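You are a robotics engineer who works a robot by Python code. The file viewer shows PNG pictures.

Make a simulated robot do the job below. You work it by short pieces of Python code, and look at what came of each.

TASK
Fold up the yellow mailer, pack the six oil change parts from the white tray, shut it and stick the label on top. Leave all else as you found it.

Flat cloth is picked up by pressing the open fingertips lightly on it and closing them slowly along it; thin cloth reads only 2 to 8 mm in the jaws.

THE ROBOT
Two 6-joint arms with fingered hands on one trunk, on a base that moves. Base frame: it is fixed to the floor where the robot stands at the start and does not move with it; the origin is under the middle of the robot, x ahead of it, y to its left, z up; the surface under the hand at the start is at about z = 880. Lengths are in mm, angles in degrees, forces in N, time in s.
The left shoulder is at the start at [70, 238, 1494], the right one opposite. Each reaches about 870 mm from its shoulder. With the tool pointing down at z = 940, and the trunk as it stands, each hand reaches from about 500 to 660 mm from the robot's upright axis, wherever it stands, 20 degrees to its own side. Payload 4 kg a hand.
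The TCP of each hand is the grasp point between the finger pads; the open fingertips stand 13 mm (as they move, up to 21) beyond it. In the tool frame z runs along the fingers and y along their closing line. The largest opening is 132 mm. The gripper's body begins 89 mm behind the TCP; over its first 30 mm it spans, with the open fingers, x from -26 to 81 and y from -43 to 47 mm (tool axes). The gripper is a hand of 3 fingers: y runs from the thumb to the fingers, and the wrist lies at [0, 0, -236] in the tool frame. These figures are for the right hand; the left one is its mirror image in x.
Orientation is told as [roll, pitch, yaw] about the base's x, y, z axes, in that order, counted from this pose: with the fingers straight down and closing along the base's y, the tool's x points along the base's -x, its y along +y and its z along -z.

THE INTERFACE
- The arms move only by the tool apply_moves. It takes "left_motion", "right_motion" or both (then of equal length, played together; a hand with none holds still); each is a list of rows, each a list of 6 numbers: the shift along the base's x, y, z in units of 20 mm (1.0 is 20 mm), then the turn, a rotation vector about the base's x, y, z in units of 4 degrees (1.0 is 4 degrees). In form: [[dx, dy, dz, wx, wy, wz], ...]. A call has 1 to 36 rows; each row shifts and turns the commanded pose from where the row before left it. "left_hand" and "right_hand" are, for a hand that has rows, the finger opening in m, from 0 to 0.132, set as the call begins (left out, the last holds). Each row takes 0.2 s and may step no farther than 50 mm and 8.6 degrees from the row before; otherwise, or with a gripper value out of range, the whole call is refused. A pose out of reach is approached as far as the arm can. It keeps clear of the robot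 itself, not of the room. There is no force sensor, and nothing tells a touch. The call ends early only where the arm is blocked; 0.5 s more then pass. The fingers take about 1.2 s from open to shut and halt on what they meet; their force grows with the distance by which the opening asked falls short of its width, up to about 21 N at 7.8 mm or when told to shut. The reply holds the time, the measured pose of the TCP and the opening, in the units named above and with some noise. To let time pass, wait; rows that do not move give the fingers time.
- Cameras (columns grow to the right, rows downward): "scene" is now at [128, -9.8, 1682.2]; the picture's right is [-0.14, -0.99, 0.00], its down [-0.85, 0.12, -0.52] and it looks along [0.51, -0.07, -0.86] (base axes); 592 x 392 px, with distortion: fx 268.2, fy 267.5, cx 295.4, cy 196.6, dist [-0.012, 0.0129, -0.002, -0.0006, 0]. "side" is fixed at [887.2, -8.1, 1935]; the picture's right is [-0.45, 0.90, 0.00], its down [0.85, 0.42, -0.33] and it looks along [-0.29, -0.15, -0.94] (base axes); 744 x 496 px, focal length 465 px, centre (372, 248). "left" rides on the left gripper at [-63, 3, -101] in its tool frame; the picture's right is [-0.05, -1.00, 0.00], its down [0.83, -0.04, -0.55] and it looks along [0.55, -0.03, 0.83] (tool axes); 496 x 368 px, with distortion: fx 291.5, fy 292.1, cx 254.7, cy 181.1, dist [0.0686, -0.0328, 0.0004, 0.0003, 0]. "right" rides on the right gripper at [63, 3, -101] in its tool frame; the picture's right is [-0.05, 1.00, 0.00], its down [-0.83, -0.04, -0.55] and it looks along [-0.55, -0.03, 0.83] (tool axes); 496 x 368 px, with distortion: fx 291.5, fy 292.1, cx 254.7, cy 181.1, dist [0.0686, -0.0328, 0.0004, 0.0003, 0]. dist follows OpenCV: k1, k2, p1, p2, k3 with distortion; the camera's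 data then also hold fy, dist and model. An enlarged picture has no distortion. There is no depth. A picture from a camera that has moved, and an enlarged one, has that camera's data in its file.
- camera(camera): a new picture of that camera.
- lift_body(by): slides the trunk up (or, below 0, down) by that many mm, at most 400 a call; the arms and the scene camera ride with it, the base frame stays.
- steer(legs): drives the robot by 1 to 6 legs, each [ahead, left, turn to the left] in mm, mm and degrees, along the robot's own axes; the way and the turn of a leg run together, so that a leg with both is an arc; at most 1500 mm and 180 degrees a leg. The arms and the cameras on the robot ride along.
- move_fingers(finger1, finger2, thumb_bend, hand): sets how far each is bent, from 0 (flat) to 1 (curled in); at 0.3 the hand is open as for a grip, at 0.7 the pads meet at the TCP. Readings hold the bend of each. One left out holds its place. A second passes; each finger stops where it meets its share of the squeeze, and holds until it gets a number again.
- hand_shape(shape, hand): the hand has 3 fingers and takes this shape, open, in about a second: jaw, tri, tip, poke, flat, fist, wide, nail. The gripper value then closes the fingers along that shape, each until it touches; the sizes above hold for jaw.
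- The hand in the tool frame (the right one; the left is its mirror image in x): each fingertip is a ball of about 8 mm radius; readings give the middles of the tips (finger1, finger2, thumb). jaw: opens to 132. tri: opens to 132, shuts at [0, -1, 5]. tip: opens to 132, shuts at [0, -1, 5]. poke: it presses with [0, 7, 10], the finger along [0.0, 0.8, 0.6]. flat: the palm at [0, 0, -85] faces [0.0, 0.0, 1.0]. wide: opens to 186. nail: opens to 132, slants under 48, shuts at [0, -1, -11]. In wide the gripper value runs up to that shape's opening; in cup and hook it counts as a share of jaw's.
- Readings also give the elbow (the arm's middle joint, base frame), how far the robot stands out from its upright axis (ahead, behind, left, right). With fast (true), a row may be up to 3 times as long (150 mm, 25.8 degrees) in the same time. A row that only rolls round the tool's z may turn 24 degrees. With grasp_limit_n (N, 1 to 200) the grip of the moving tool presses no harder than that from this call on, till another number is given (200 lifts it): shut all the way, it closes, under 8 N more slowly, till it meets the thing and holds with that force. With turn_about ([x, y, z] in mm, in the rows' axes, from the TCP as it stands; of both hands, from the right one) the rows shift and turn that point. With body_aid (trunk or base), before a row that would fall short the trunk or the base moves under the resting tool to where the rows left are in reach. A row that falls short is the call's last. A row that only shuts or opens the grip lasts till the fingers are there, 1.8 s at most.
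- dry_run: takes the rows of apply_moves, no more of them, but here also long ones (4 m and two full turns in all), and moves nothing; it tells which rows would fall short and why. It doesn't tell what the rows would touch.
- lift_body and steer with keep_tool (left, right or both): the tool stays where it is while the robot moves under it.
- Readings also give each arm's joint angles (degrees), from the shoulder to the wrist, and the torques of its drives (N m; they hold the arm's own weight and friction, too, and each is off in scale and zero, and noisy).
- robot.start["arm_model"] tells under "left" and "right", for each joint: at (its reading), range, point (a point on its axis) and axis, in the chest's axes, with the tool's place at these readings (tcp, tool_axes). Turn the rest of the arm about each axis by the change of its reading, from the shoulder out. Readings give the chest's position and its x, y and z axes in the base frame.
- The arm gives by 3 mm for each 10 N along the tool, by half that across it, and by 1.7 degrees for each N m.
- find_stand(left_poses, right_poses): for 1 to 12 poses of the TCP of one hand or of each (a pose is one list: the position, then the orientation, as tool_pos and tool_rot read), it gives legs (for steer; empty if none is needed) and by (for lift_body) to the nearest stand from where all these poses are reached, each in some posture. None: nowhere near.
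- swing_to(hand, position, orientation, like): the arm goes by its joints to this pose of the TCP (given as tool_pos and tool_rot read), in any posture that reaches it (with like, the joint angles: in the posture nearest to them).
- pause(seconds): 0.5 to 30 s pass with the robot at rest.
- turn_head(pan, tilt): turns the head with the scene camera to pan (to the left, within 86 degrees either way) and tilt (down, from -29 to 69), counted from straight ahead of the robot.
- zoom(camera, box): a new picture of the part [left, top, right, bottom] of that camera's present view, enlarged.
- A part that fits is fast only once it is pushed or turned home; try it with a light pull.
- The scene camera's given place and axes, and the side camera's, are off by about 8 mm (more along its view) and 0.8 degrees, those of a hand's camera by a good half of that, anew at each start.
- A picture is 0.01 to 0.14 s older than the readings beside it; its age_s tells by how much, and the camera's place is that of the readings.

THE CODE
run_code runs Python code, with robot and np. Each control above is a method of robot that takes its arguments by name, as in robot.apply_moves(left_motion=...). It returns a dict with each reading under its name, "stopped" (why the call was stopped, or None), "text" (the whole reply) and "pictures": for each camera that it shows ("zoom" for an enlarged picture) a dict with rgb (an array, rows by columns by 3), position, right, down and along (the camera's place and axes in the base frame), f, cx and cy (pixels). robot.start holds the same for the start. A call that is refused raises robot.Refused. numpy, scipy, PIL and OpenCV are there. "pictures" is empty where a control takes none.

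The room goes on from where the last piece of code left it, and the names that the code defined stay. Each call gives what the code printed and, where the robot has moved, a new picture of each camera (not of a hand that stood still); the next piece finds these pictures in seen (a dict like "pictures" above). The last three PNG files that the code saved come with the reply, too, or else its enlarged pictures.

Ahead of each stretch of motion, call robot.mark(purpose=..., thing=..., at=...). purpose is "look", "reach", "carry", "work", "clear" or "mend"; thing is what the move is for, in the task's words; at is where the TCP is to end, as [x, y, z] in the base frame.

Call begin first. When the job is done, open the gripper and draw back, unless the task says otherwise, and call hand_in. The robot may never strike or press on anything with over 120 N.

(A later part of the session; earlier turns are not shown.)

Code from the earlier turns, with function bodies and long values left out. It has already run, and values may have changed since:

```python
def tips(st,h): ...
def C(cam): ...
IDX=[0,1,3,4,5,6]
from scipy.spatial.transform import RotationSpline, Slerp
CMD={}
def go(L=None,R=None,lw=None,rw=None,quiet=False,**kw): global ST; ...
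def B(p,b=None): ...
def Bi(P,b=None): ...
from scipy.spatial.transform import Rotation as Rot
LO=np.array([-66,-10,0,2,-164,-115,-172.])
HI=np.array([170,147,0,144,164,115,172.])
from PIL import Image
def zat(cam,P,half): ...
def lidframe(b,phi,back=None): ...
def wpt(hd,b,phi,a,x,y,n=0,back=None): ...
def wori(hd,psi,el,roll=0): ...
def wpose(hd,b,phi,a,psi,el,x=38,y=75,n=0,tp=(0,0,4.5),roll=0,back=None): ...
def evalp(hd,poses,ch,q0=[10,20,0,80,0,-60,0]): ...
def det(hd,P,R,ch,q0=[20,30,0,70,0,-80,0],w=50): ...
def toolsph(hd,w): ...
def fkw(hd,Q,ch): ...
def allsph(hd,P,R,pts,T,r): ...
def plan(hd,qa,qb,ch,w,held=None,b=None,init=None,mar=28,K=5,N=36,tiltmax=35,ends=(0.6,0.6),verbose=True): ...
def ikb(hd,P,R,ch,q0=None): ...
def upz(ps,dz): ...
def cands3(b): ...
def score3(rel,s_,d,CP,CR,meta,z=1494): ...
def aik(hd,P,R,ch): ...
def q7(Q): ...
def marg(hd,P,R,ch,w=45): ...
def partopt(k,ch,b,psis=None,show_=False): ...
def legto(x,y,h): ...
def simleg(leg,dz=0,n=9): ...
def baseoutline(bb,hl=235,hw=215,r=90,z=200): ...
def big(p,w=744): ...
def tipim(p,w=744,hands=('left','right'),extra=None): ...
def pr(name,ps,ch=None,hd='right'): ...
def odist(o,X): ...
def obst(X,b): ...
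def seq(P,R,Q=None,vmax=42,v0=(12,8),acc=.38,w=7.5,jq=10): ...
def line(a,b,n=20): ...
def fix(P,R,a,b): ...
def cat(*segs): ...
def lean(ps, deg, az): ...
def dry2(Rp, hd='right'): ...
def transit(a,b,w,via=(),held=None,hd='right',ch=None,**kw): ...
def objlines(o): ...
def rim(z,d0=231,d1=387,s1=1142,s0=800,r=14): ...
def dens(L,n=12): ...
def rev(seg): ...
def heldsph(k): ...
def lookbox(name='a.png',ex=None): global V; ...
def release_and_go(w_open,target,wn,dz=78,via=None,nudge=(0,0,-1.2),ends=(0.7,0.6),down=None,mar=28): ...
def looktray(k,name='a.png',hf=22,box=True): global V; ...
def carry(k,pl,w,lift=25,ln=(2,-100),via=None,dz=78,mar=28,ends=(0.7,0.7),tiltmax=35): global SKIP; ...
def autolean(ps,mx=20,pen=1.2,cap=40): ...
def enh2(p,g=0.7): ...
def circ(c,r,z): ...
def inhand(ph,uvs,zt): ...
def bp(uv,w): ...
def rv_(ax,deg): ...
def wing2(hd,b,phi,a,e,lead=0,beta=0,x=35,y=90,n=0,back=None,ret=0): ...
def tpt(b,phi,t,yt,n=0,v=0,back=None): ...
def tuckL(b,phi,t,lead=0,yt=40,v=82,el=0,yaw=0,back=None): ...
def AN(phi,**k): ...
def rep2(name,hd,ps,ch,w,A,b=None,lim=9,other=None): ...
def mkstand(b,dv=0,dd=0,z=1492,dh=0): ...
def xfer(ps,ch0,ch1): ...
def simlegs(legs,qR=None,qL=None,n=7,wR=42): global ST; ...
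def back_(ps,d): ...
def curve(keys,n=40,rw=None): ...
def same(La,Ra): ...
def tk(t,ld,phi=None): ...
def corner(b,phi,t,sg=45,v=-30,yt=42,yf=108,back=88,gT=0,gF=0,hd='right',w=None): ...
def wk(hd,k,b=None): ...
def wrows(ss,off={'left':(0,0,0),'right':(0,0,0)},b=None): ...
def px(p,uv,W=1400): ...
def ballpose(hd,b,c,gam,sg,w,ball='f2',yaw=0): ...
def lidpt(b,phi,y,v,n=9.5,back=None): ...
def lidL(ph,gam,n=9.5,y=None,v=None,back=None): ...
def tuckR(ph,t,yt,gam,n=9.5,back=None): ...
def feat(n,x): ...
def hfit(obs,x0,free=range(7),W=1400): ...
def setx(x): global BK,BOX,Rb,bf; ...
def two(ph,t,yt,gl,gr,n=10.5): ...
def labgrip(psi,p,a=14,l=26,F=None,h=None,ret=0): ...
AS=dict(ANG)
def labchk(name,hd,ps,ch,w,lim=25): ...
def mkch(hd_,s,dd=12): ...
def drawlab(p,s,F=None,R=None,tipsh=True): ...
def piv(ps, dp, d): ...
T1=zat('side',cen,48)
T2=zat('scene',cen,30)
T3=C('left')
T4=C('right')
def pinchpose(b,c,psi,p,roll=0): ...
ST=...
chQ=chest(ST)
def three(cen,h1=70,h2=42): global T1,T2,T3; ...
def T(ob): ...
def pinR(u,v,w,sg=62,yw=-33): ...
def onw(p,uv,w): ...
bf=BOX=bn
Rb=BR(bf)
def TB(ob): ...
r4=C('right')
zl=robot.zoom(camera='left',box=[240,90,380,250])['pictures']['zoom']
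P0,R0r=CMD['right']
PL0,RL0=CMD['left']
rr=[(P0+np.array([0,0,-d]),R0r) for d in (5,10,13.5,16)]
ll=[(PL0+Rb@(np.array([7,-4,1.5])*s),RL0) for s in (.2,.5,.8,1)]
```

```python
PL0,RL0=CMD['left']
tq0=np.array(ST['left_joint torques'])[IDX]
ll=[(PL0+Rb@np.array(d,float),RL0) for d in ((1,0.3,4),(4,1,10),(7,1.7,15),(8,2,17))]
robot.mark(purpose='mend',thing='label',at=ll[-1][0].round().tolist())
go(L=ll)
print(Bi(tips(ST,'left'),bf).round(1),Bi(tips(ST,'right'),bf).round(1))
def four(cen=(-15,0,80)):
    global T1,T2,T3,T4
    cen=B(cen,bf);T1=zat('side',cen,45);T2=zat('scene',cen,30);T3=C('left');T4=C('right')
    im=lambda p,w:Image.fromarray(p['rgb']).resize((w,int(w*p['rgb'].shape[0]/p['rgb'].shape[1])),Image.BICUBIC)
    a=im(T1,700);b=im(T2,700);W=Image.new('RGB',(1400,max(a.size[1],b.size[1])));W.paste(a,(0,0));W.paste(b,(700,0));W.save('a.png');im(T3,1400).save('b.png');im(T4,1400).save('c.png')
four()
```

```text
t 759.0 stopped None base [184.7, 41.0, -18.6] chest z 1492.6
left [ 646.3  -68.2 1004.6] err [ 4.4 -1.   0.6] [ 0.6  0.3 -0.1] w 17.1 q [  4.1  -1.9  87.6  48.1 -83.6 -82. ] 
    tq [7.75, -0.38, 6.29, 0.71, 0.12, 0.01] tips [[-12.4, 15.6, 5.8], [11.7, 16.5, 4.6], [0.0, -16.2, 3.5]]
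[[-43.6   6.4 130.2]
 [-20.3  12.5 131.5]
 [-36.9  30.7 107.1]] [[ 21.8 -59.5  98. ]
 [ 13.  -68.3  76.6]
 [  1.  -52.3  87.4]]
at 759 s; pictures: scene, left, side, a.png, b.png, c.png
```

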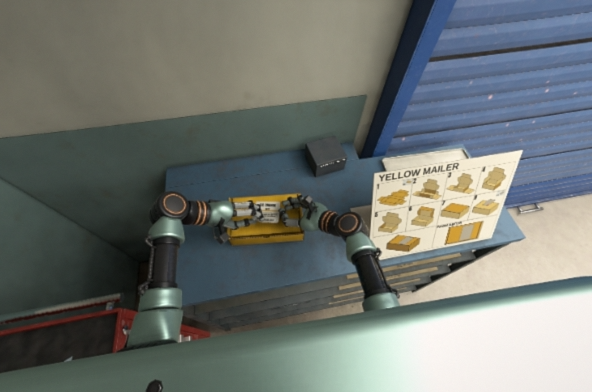

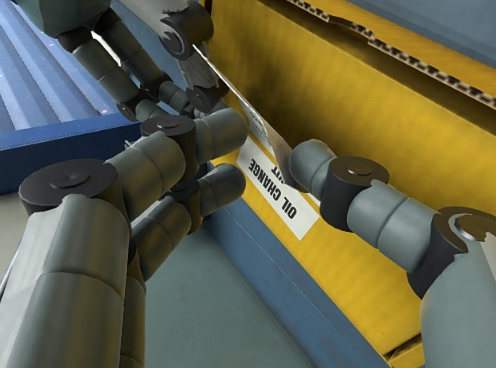

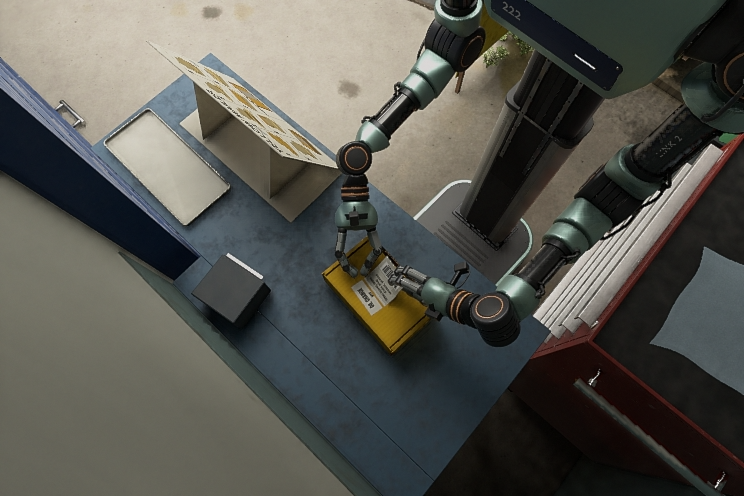

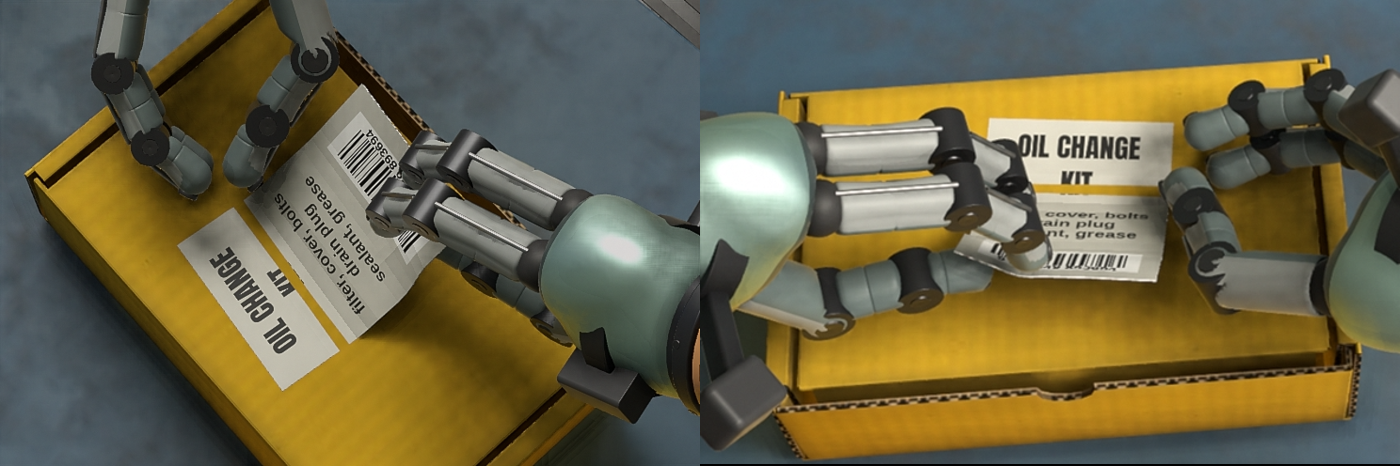

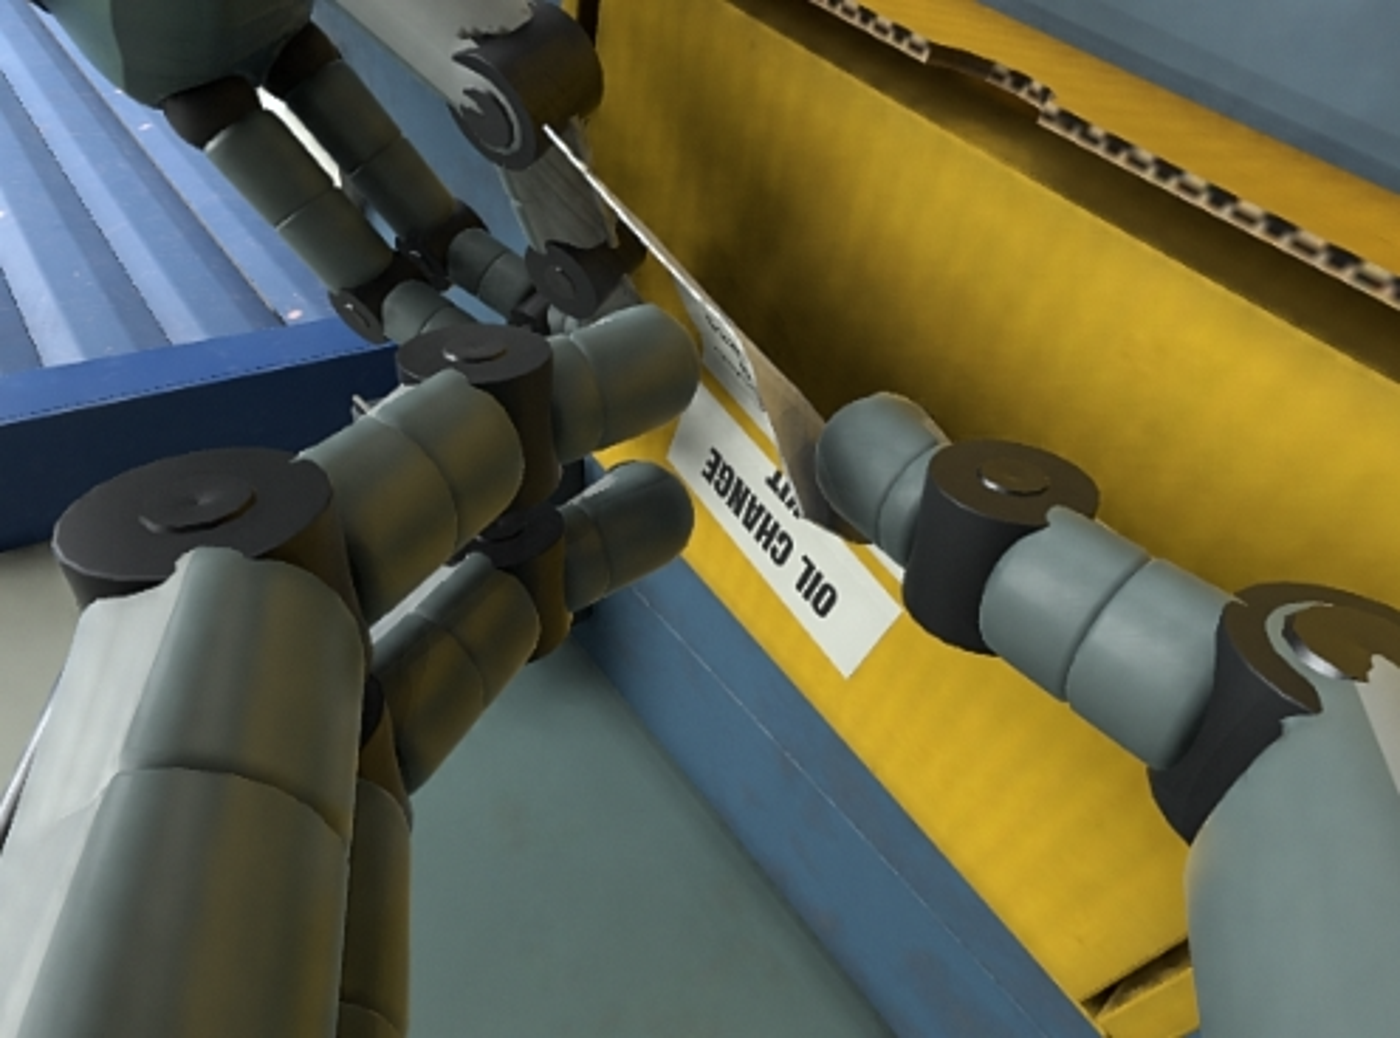

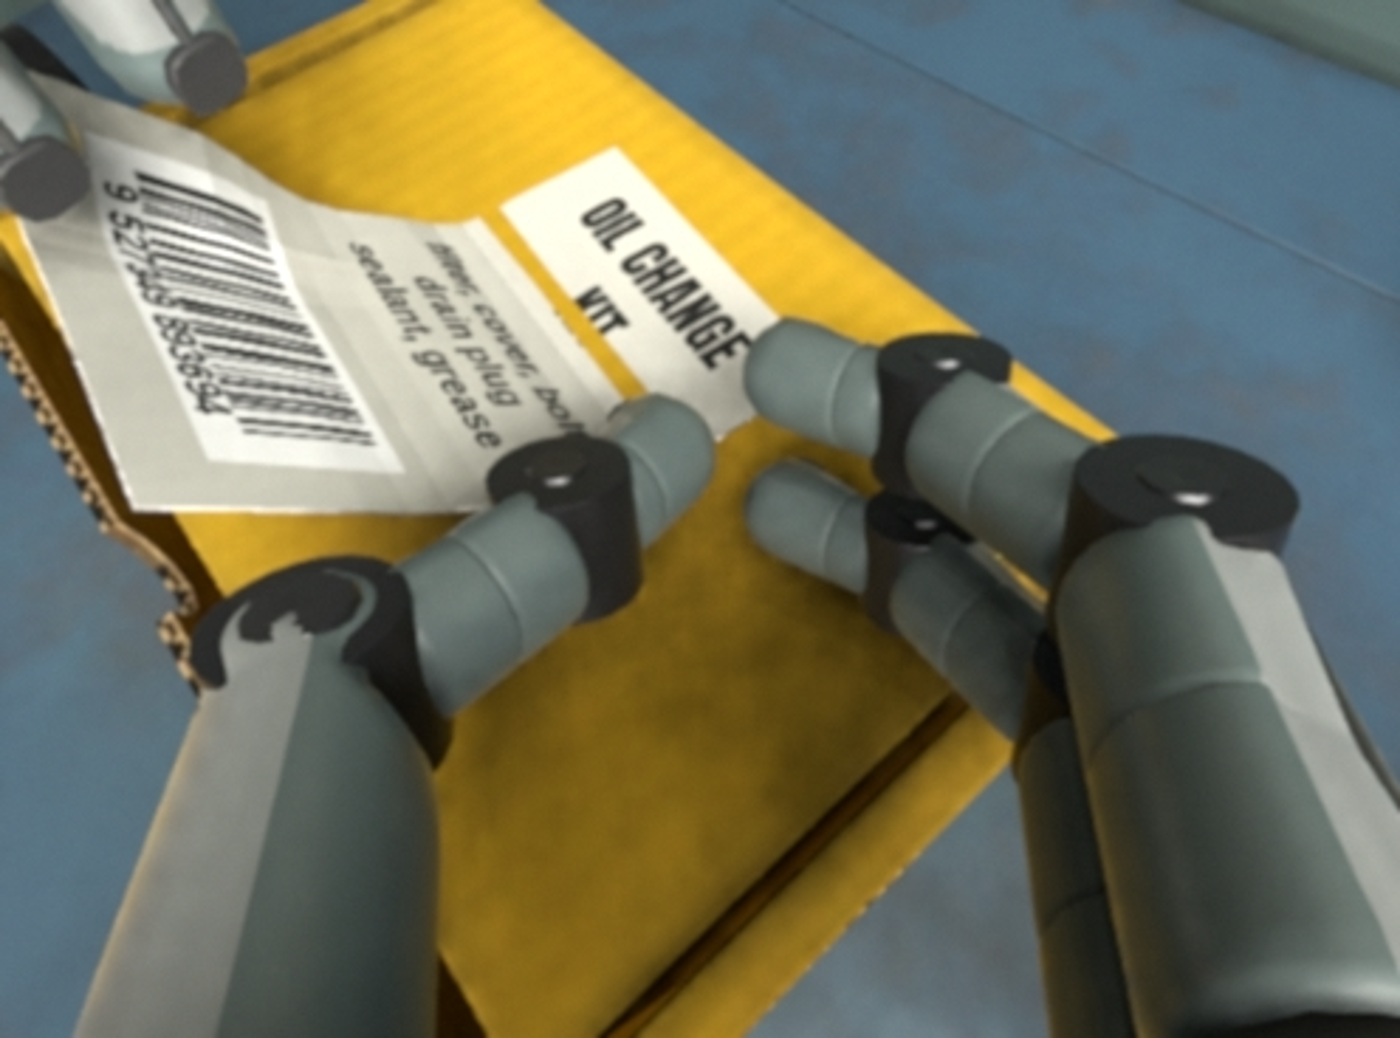

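```python
PL0,RL0=CMD['left']
ll=[(PL0+Rb@np.array(d,float),RL0) for d in ((0.5,0,3.5),(1,0,7))]
robot.mark(purpose='mend',thing='label',at=ll[-1][0].round().tolist())
go(L=ll)
print(Bi(tips(ST,'left'),bf).round(1),Bi(tips(ST,'right'),bf).round(1))
four()
```

```text
t 759.9 stopped None base [184.7, 41.0, -18.6] chest z 1492.6
left [ 645.   -68.7 1011.5] err [ 2.2 -1.1  0.5] [ 0.6  0.4 -0.1] w 17.1 q [  4.   -2.   89.1  47.9 -84.5 -81. ] 
    tq [7.62, -0.04, 6.49, 0.77, 0.18, 0.01] tips [[-12.4, 15.6, 5.8], [11.7, 16.5, 4.6], [0.0, -16.2, 3.5]]
[[-44.6   5.5 137.2]
 [-21.3  11.5 138.4]
 [-38.   29.7 114. ]] [[ 19.9 -59.6  98.4]
 [ 11.2 -68.5  77. ]
 [ -0.9 -52.4  87.8]]
at 760 s; pictures: scene, left, side, a.png, b.png, c.png
```

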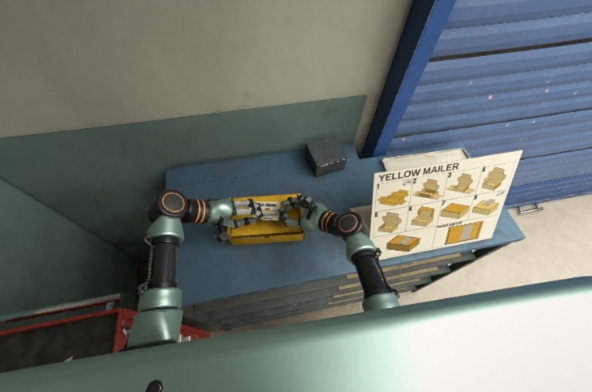

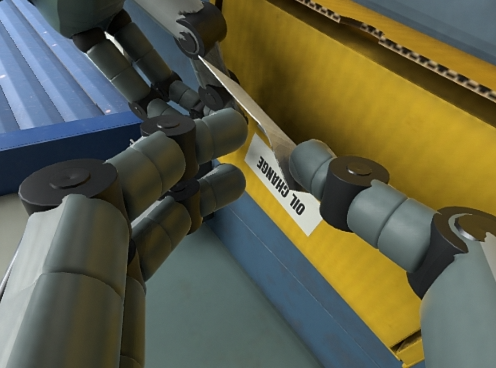

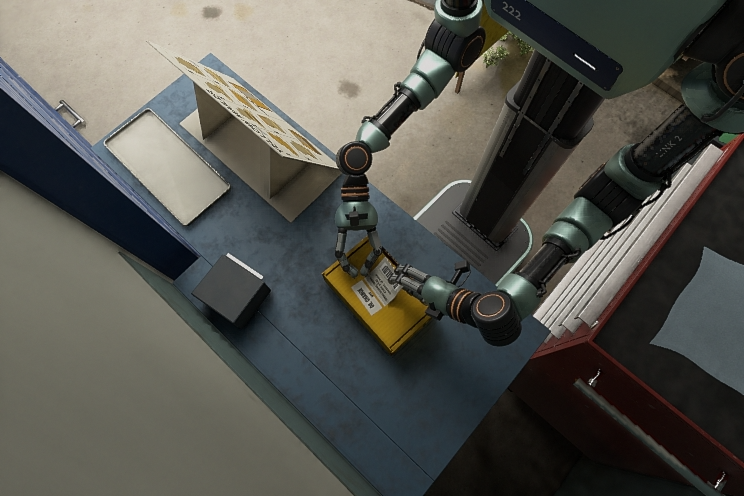

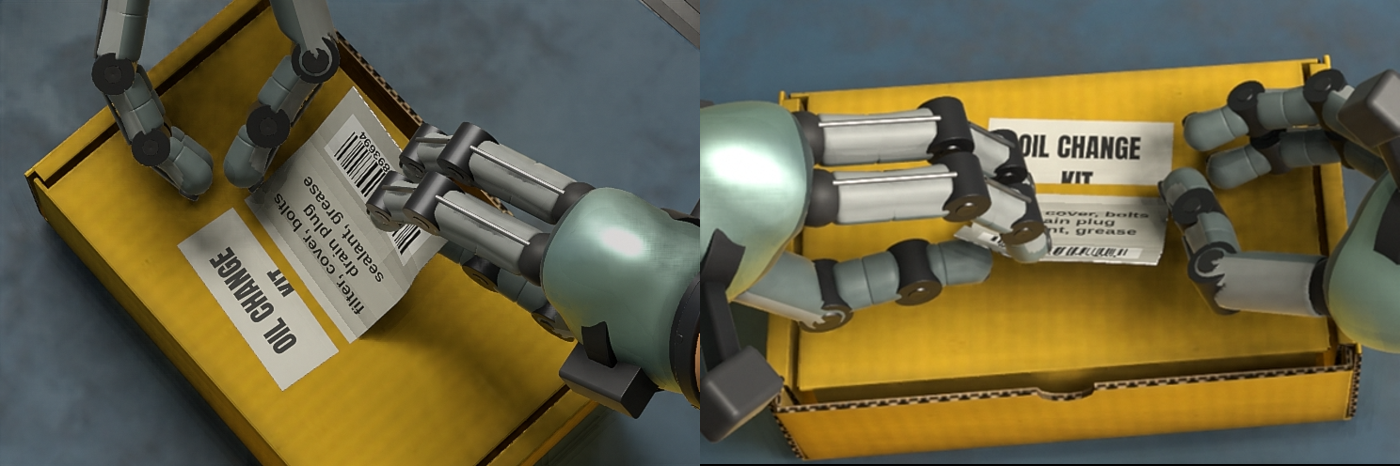

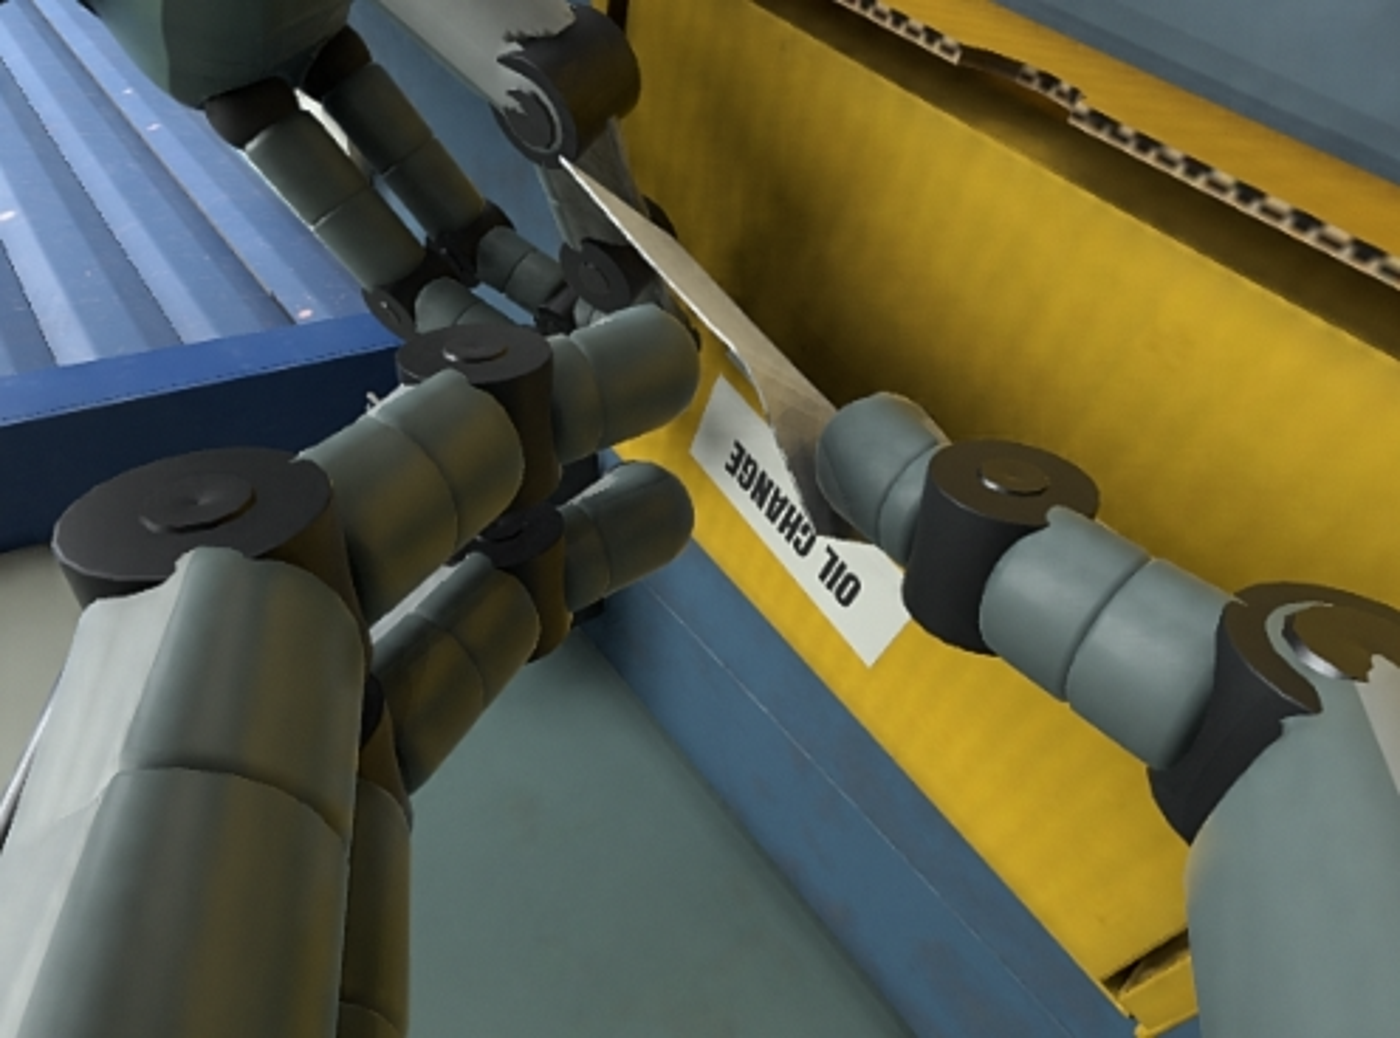

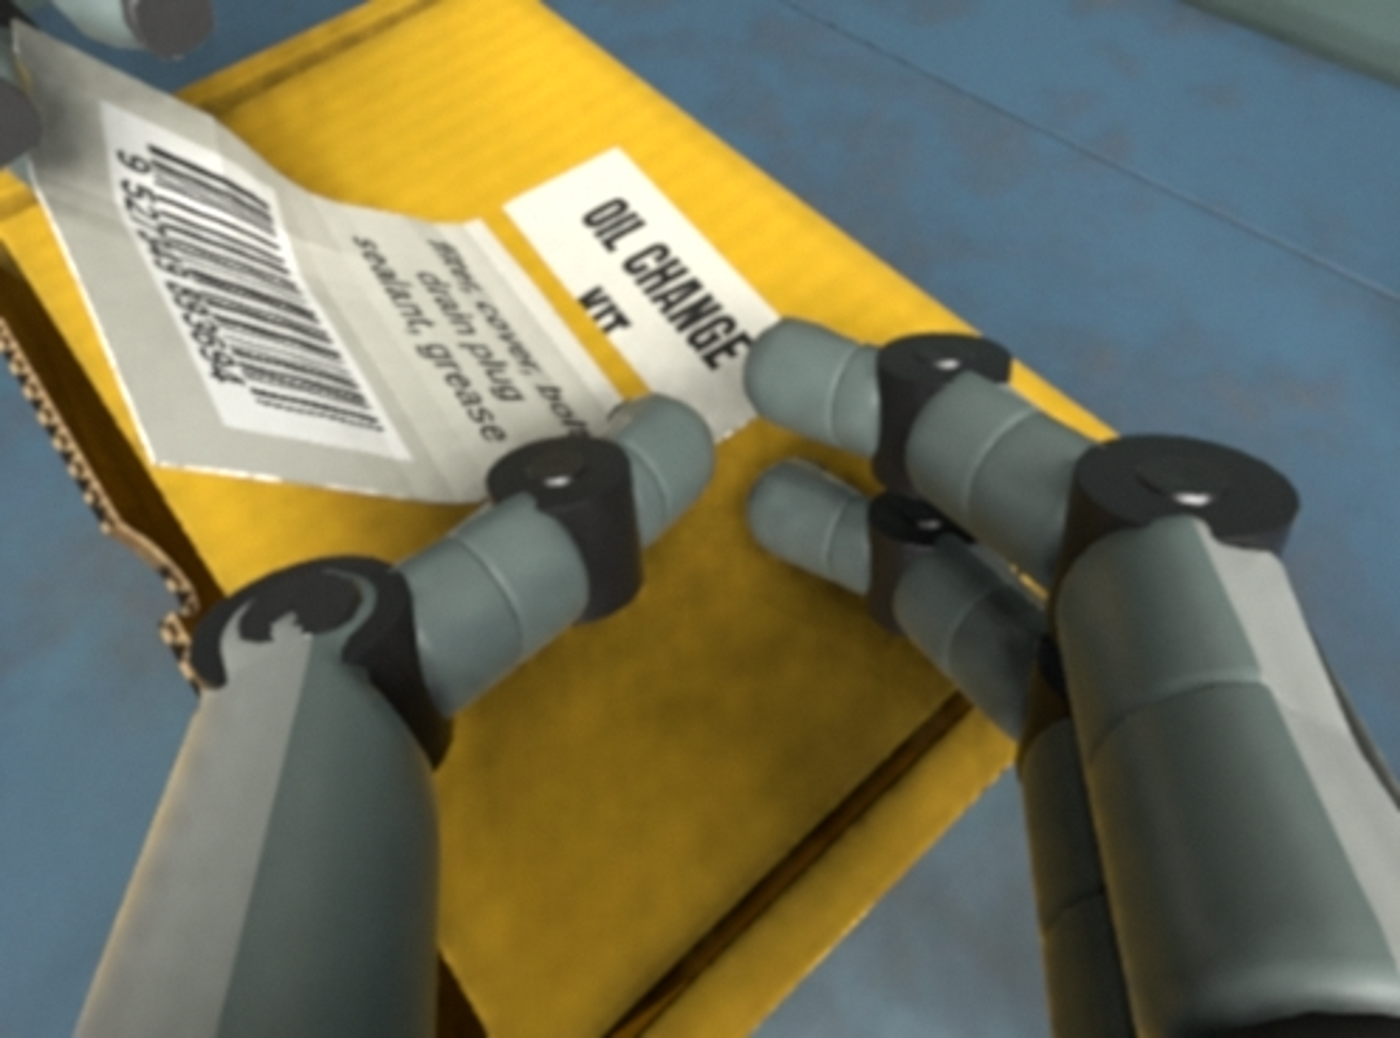

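```python
FL=TB([(T3,(812,532)),(T4,(15,18)),(T2,(510,474))]);FR=TB([(T3,(560,157)),(T4,(156,463)),(T1,(708,174)),(T2,(916,528))])
print('FL',FL,'FR',FR)
print('BL',TB([(T3,(871,665)),(T4,(618,147)),(T1,(566,778)),(T2,(578,238))]))
print('bandL back',TB([(T4,(503,205)),(T1,(680,700))]),'bandL front',TB([(T4,(482,219)),(T1,(696,686))]))
print('kinks',TB([(T4,(465,222)),(T1,(714,672))]),TB([(T4,(310,197)),(T1,(812,590))]))
zl=robot.zoom(camera='left',box=[240,110,340,210])['pictures']['zoom'];Image.fromarray(zl['rgb']).resize((1200,int(1200*zl['rgb'].shape[0]/zl['rgb'].shape[1])),Image.BICUBIC).save('d.png')
zs=zat('scene',B([-25,15,105],bf),14);Image.fromarray(zs['rgb']).resize((1200,int(1200*zs['rgb'].shape[0]/zs['rgb'].shape[1])),Image.BICUBIC).save('e.png')
zs=zat('side',B([0,-10,85],bf),28);Image.fromarray(zs['rgb']).resize((1200,int(1200*zs['rgb'].shape[0]/zs['rgb'].shape[1])),Image.BICUBIC).save('f.png')
```

```text
FL (array([-35.5,  33.1, 128.5]), [1.4, 0.9, 0.6]) FR (array([-50. , -40. , 123.3]), [1.4, 1.2, 1.3, 0.6])
BL (array([46.9, 26.7, 70.1]), [1.1, 0.9, 0.5, 0.3])
bandL back (array([18.2, 30.1, 67.9]), [0.3, 0.3]) bandL front (array([13.2, 30.2, 67.2]), [0.2, 0.2])
kinks (array([ 9.1, 30.5, 68.5]), [0.3, 0.3]) (array([-14.8,  33.8,  86.5]), [0.1, 0.1])
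at 760 s; pictures: d.png, e.png, f.png
```

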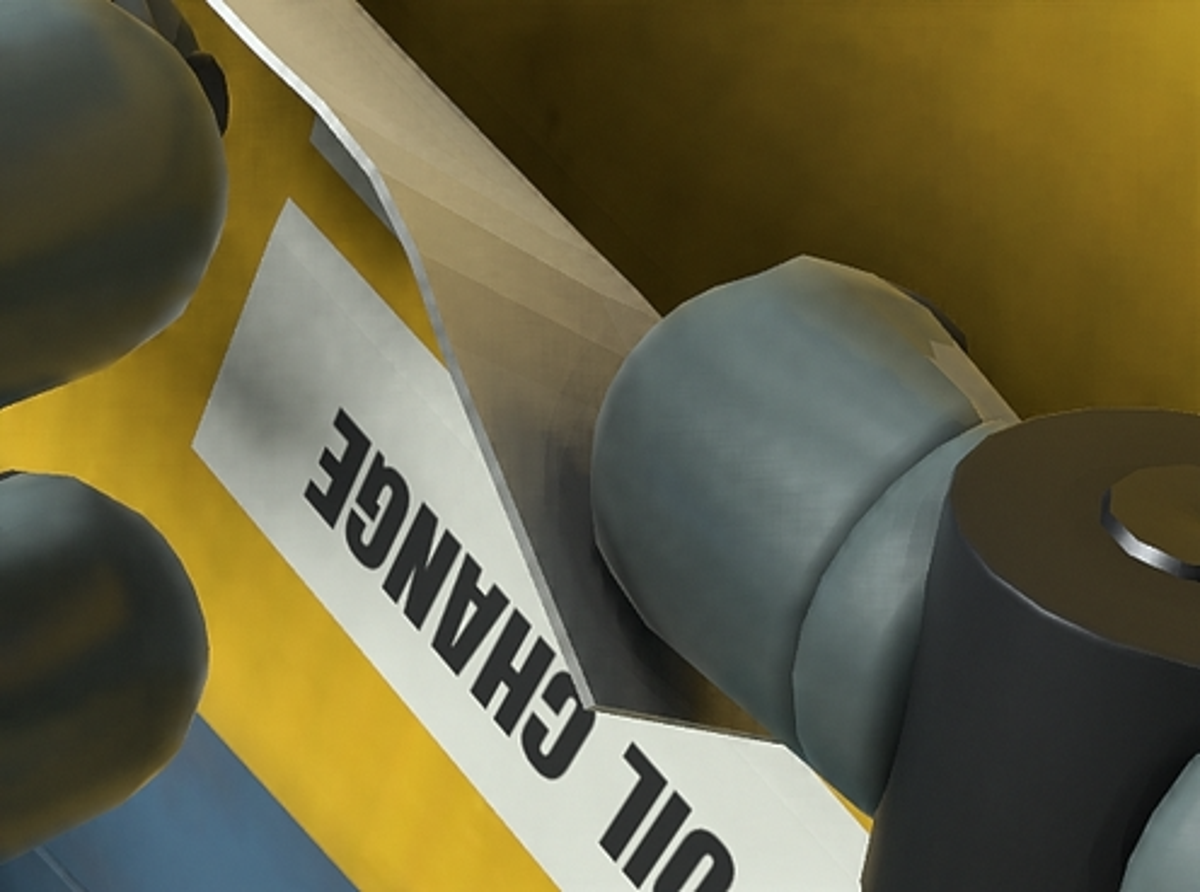

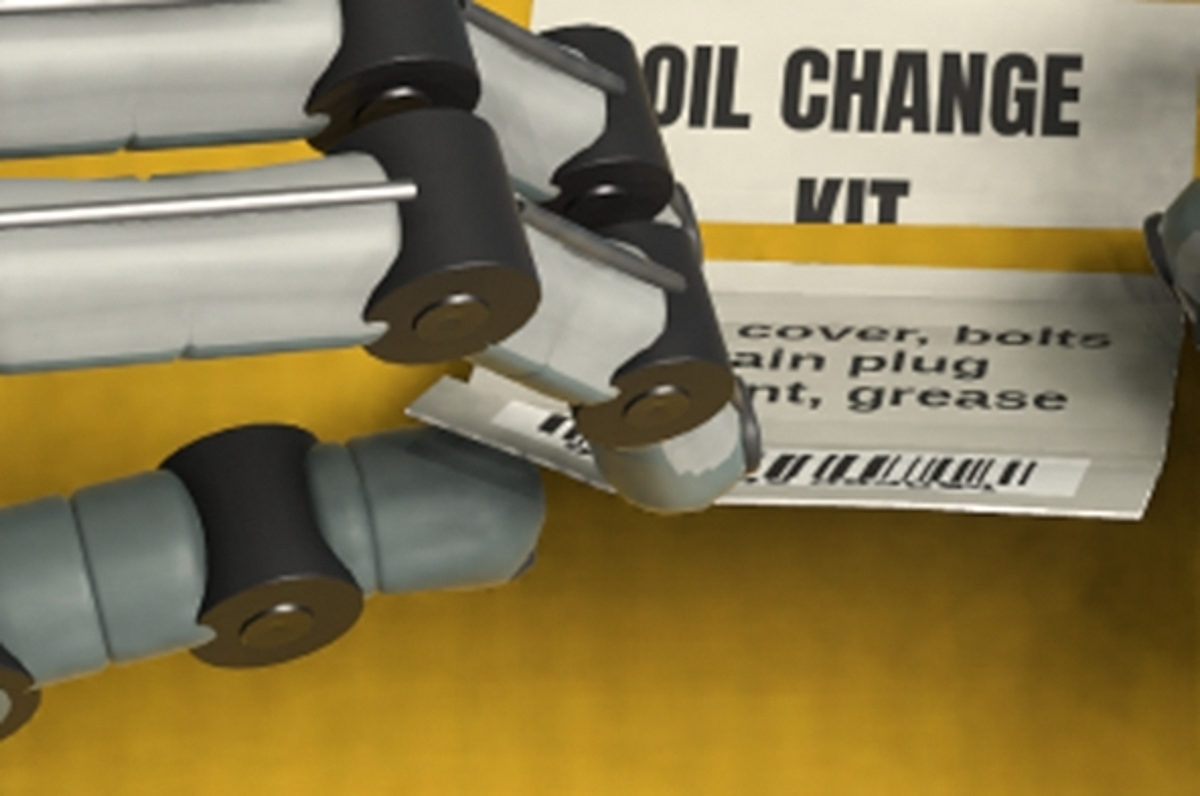

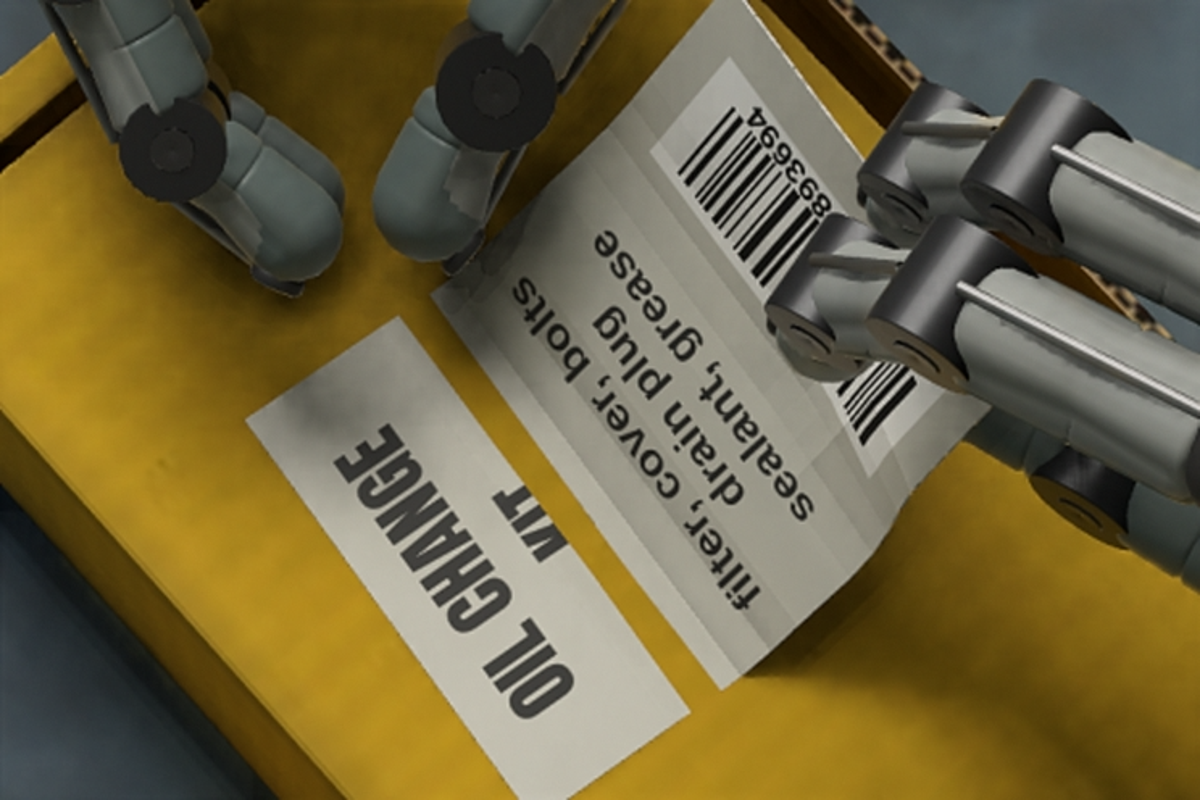

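```python
Hc=np.array([5.,-7,67.5]);yl=np.radians(6.2);nL=np.array([np.sin(yl),np.cos(yl),0]);dL=np.array([-np.cos(yl),np.sin(yl),0]);zz=np.array([0,0,1.])
def lfr(al,be):
    a,b=np.radians([al,be]);e=dL*np.cos(a)+zz*np.sin(a);m=-dL*np.sin(a)+zz*np.cos(a)
    return e,nL*np.cos(b)+m*np.sin(b),m*np.cos(b)-nL*np.sin(b)
def lori(al,be,de):
    e,n,m=lfr(al,be);d=np.radians(de);z=-n*np.cos(d)-e*np.sin(d);y=m;return Rb@np.c_[np.cross(y,z),y,z]
tb=Bi(tips(ST,'left'),bf)[2]
for al in (44,47,50):
  for be in (25,30,35):
    e,n,m=lfr(al,be);print(al,be,'ball s,t,h',np.round([(tb-Hc)@e,(tb-Hc)@n,(tb-Hc)@m],1),'FL',(Hc+76*e+38*n).round(1),'FR',(Hc+76*e-38*nL).round(1))
ch=chQ
for al,be in ((55,28),(65,28),(72,28),(80,28)):
    e,n,m=lfr(al,be);R_=lori(al,be,15);P_=B(Hc+60*e+22*n,bf)-R_@[0,-.5,4.5]
    print(al,'turn',np.degrees(Rot.from_matrix(R_@CMD['left'][1].T).magnitude()).round(),Bi(P_,bf).round())
    rep2('pinch','left',(P_,R_),ch,2,AS,b=bf,lim=25,other=(*CMD['right'],4))
for u,v in ((11,-68),(-25,-70),(-30,-72),(12,-78)):
    rep2('R %d %d'%(u,v),'right',pinR(u,v,77,62,-41),ch,4,AS,b=bf,lim=6)
print(Rot.from_matrix(pinR(11,-68,77,62,-41)[1]@CMD['right'][1].T).as_rotvec(degrees=True))
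```

```text
44 25 ball s,t,h [ 65.9  29.3 -12.6] FL [-34.5  31.9 131.8] FR [-53.5 -38.9 120.3]
44 30 ball s,t,h [ 65.9  28.1 -15.1] FL [-32.7  30.2 134. ] FR [-53.5 -38.9 120.3]
44 35 ball s,t,h [ 65.9  26.7 -17.5] FL [-30.9  28.2 136. ] FR [-53.5 -38.9 120.3]
47 25 ball s,t,h [ 65.8  27.9 -15.7] FL [-31.1  31.6 134. ] FR [-50.6 -39.2 123.1]
47 30 ball s,t,h [ 65.8  26.4 -18. ] FL [-29.2  29.8 136. ] FR [-50.6 -39.2 123.1]
47 35 ball s,t,h [ 65.8  24.7 -20.3] FL [-27.3  27.8 137.9] FR [-50.6 -39.2 123.1]
50 25 ball s,t,h [ 65.6  26.4 -18.8] FL [-27.6  31.2 136. ] FR [-47.7 -39.5 125.7]
50 30 ball s,t,h [ 65.6  24.7 -21. ] FL [-25.5  29.4 137.9] FR [-47.7 -39.5 125.7]
50 35 ball s,t,h [ 65.6  22.7 -23.1] FL [-23.6  27.4 139.7] FR [-47.7 -39.5 125.7]
55 turn 46.0 [-17.  19. 125.]
pinch l [39, -1, 29, 54, -99, -66] reach8 
65 turn 56.0 [ -7.  17. 128.]
pinch l [49, -1, 11, 53, -99, -64] reach-19 
72 turn 63.0 [  1.  17. 130.]
pinch l [49, -1, 11, 53, -103, -58] reach-39 
80 turn 71.0 [  9.  16. 130.]
pinch l [50, -1, 11, 54, -107, -50] reach-63 
R 11 -68 r [-8, -8, 87, 53, -45, 12] reach135 lid:f2tip:1
R -25 -70 r [-14, -9, 92, 54, -45, 11] reach155 lid:f2tip:2
R -30 -72 r [-15, -9, 93, 54, -45, 10] reach157 lid:f2tip:2
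R 12 -78 r [-8, -7, 87, 55, -45, 12] reach136 lid:f2tip:1
[ 0.  -0.  -2.4]
at 760 s; pictures: none, as the robot has not moved
```

```python
for de in (35,45,55):
  for al,be in ((25,22),(52,20),(65,20),(78,20)):
    e,n,m=lfr(al,be);R_=lori(al,be,de);P_=B(Hc+62*e+24*n,bf)-R_@[0,-.5,4.5]
    rep2('de%d al%d turn %d'%(de,al,np.degrees(Rot.from_matrix(R_@CMD['left'][1].T).magnitude())),'left',(P_,R_),ch,2,AS,b=bf,lim=15,other=(*CMD['right'],4))
print(LO,HI)
```

```text
de35 al25 turn 17 l [-2, 1, 86, 60, -72, -76] reach132 front:th:9 lid:th:14 tuck:th:14
de35 al52 turn 36 l [12, -1, 77, 51, -90, -48] reach104 
de35 al65 turn 48 l [22, -2, 66, 48, -96, -40] reach72 
de35 al78 turn 60 l [34, -2, 47, 47, -99, -35] reach31 
de45 al25 turn 22 l [-8, -2, 93, 54, -63, -74] reach158 front:th:11 lid:th:15 tuck:th:15
de45 al52 turn 35 l [6, -4, 88, 40, -86, -44] reach139 
de45 al65 turn 46 l [16, -5, 78, 37, -94, -35] reach107 
de45 al78 turn 57 l [27, -5, 62, 36, -100, -29] reach62 
de55 al25 turn 30 l [-15, -7, 98, 47, -54, -74] reach178 front:th:12
de55 al52 turn 37 l [1, -10, 96, 28, -82, -43] reach170 
de55 al65 turn 46 l [11, -10, 87, 24, -93, -33] reach137 
de55 al78 turn 56 l [23, -9, 72, 24, -100, -26] reach90 
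[ -66.  -10.    0.    2. -164. -115. -172.] [170. 147.   0. 144. 164. 115. 172.]
at 760 s; pictures: none, as the robot has not moved
```

```python
thL=np.array([0,-16.2,3.5]);PL0,RL0=CMD['left']
b0=PL0+RL0@thL;errL=tips(ST,'left')[2]-b0
e,n,m=lfr(44,20);b1=B(Hc+61*e+23*n-8.2*m,bf)-errL;R1=lori(51,20,45)
sl=Slerp([0,1],Rot.from_matrix([RL0,R1]));ll=[]
for s in (.1,.27,.47,.67,.86,1):
    R_=sl(s).as_matrix();b_=b0+(b1-b0)*s;P_=b_-R_@thL;ll.append((P_,R_))
    ft=Bi(P_+errL+np.array(ST['left_fingertips'])@R_.T,bf)-Hc
    print(s,np.c_[ft@e,ft@n,ft@m].round().tolist())
P0,R0r=CMD['right'];rr=[(P0+np.array([0,0,-d]),R0r) for d in (1.5,3,3.5,3.5,3.5,3.5)]
robot.mark(purpose='mend',thing='label',at=ll[-1][0].round().tolist())
go(L=ll,R=rr)
print(Bi(tips(ST,'left'),bf).round(1),Bi(tips(ST,'right'),bf).round(1))
four()
```

```text
0.1 [[83.0, 12.0, 13.0], [68.0, 26.0, 25.0], [65.0, 30.0, -10.0]]
0.27 [[80.0, 12.0, 16.0], [64.0, 27.0, 25.0], [65.0, 28.0, -9.0]]
0.47 [[76.0, 12.0, 19.0], [59.0, 28.0, 25.0], [64.0, 27.0, -9.0]]
0.67 [[72.0, 12.0, 21.0], [55.0, 29.0, 25.0], [63.0, 25.0, -9.0]]
0.86 [[68.0, 12.0, 23.0], [51.0, 29.0, 24.0], [62.0, 24.0, -8.0]]
1 [[65.0, 13.0, 24.0], [48.0, 30.0, 23.0], [61.0, 23.0, -8.0]]
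t 762.2 stopped None base [184.7, 41.0, -18.6] chest z 1493.2
left [ 654.1  -76.2 1006.3] err [3.1 0.  2. ] [0.4 0.4 0.3] w 17.1 q [  6.   -5.3  88.2  38.9 -85.3 -44.7] 
    tq [8.23, -0.41, 6.31, 0.58, 0.23, 0.07] tips [[-12.4, 15.6, 5.8], [11.7, 16.5, 4.6], [0.0, -16.2, 3.5]]
right [ 650.9 -162.1  972.6] err [ 4.  -3.2  9.2] [-0.1 -1.1 -0.2] w 4.3 q [ -7.   -6.3  85.1  57.3 -46.    9.2] 
    tq [-0.84, 0.95, -0.46, -1.31, -0.08, 0.19] tips [[12.3, 10.6, 5.9], [-12.0, 8.5, 4.5], [-0.4, -10.2, 4.1]]
[[-21.5   1.  133.5]
 [ -4.3  15.9 125.2]
 [-35.4  23.3 111.6]] [[ 20.1 -59.8  98.2]
 [ 10.9 -68.2  77.2]
 [ -0.6 -52.6  87.5]]
at 762 s; pictures: scene, left, side, a.png, b.png, c.png
```

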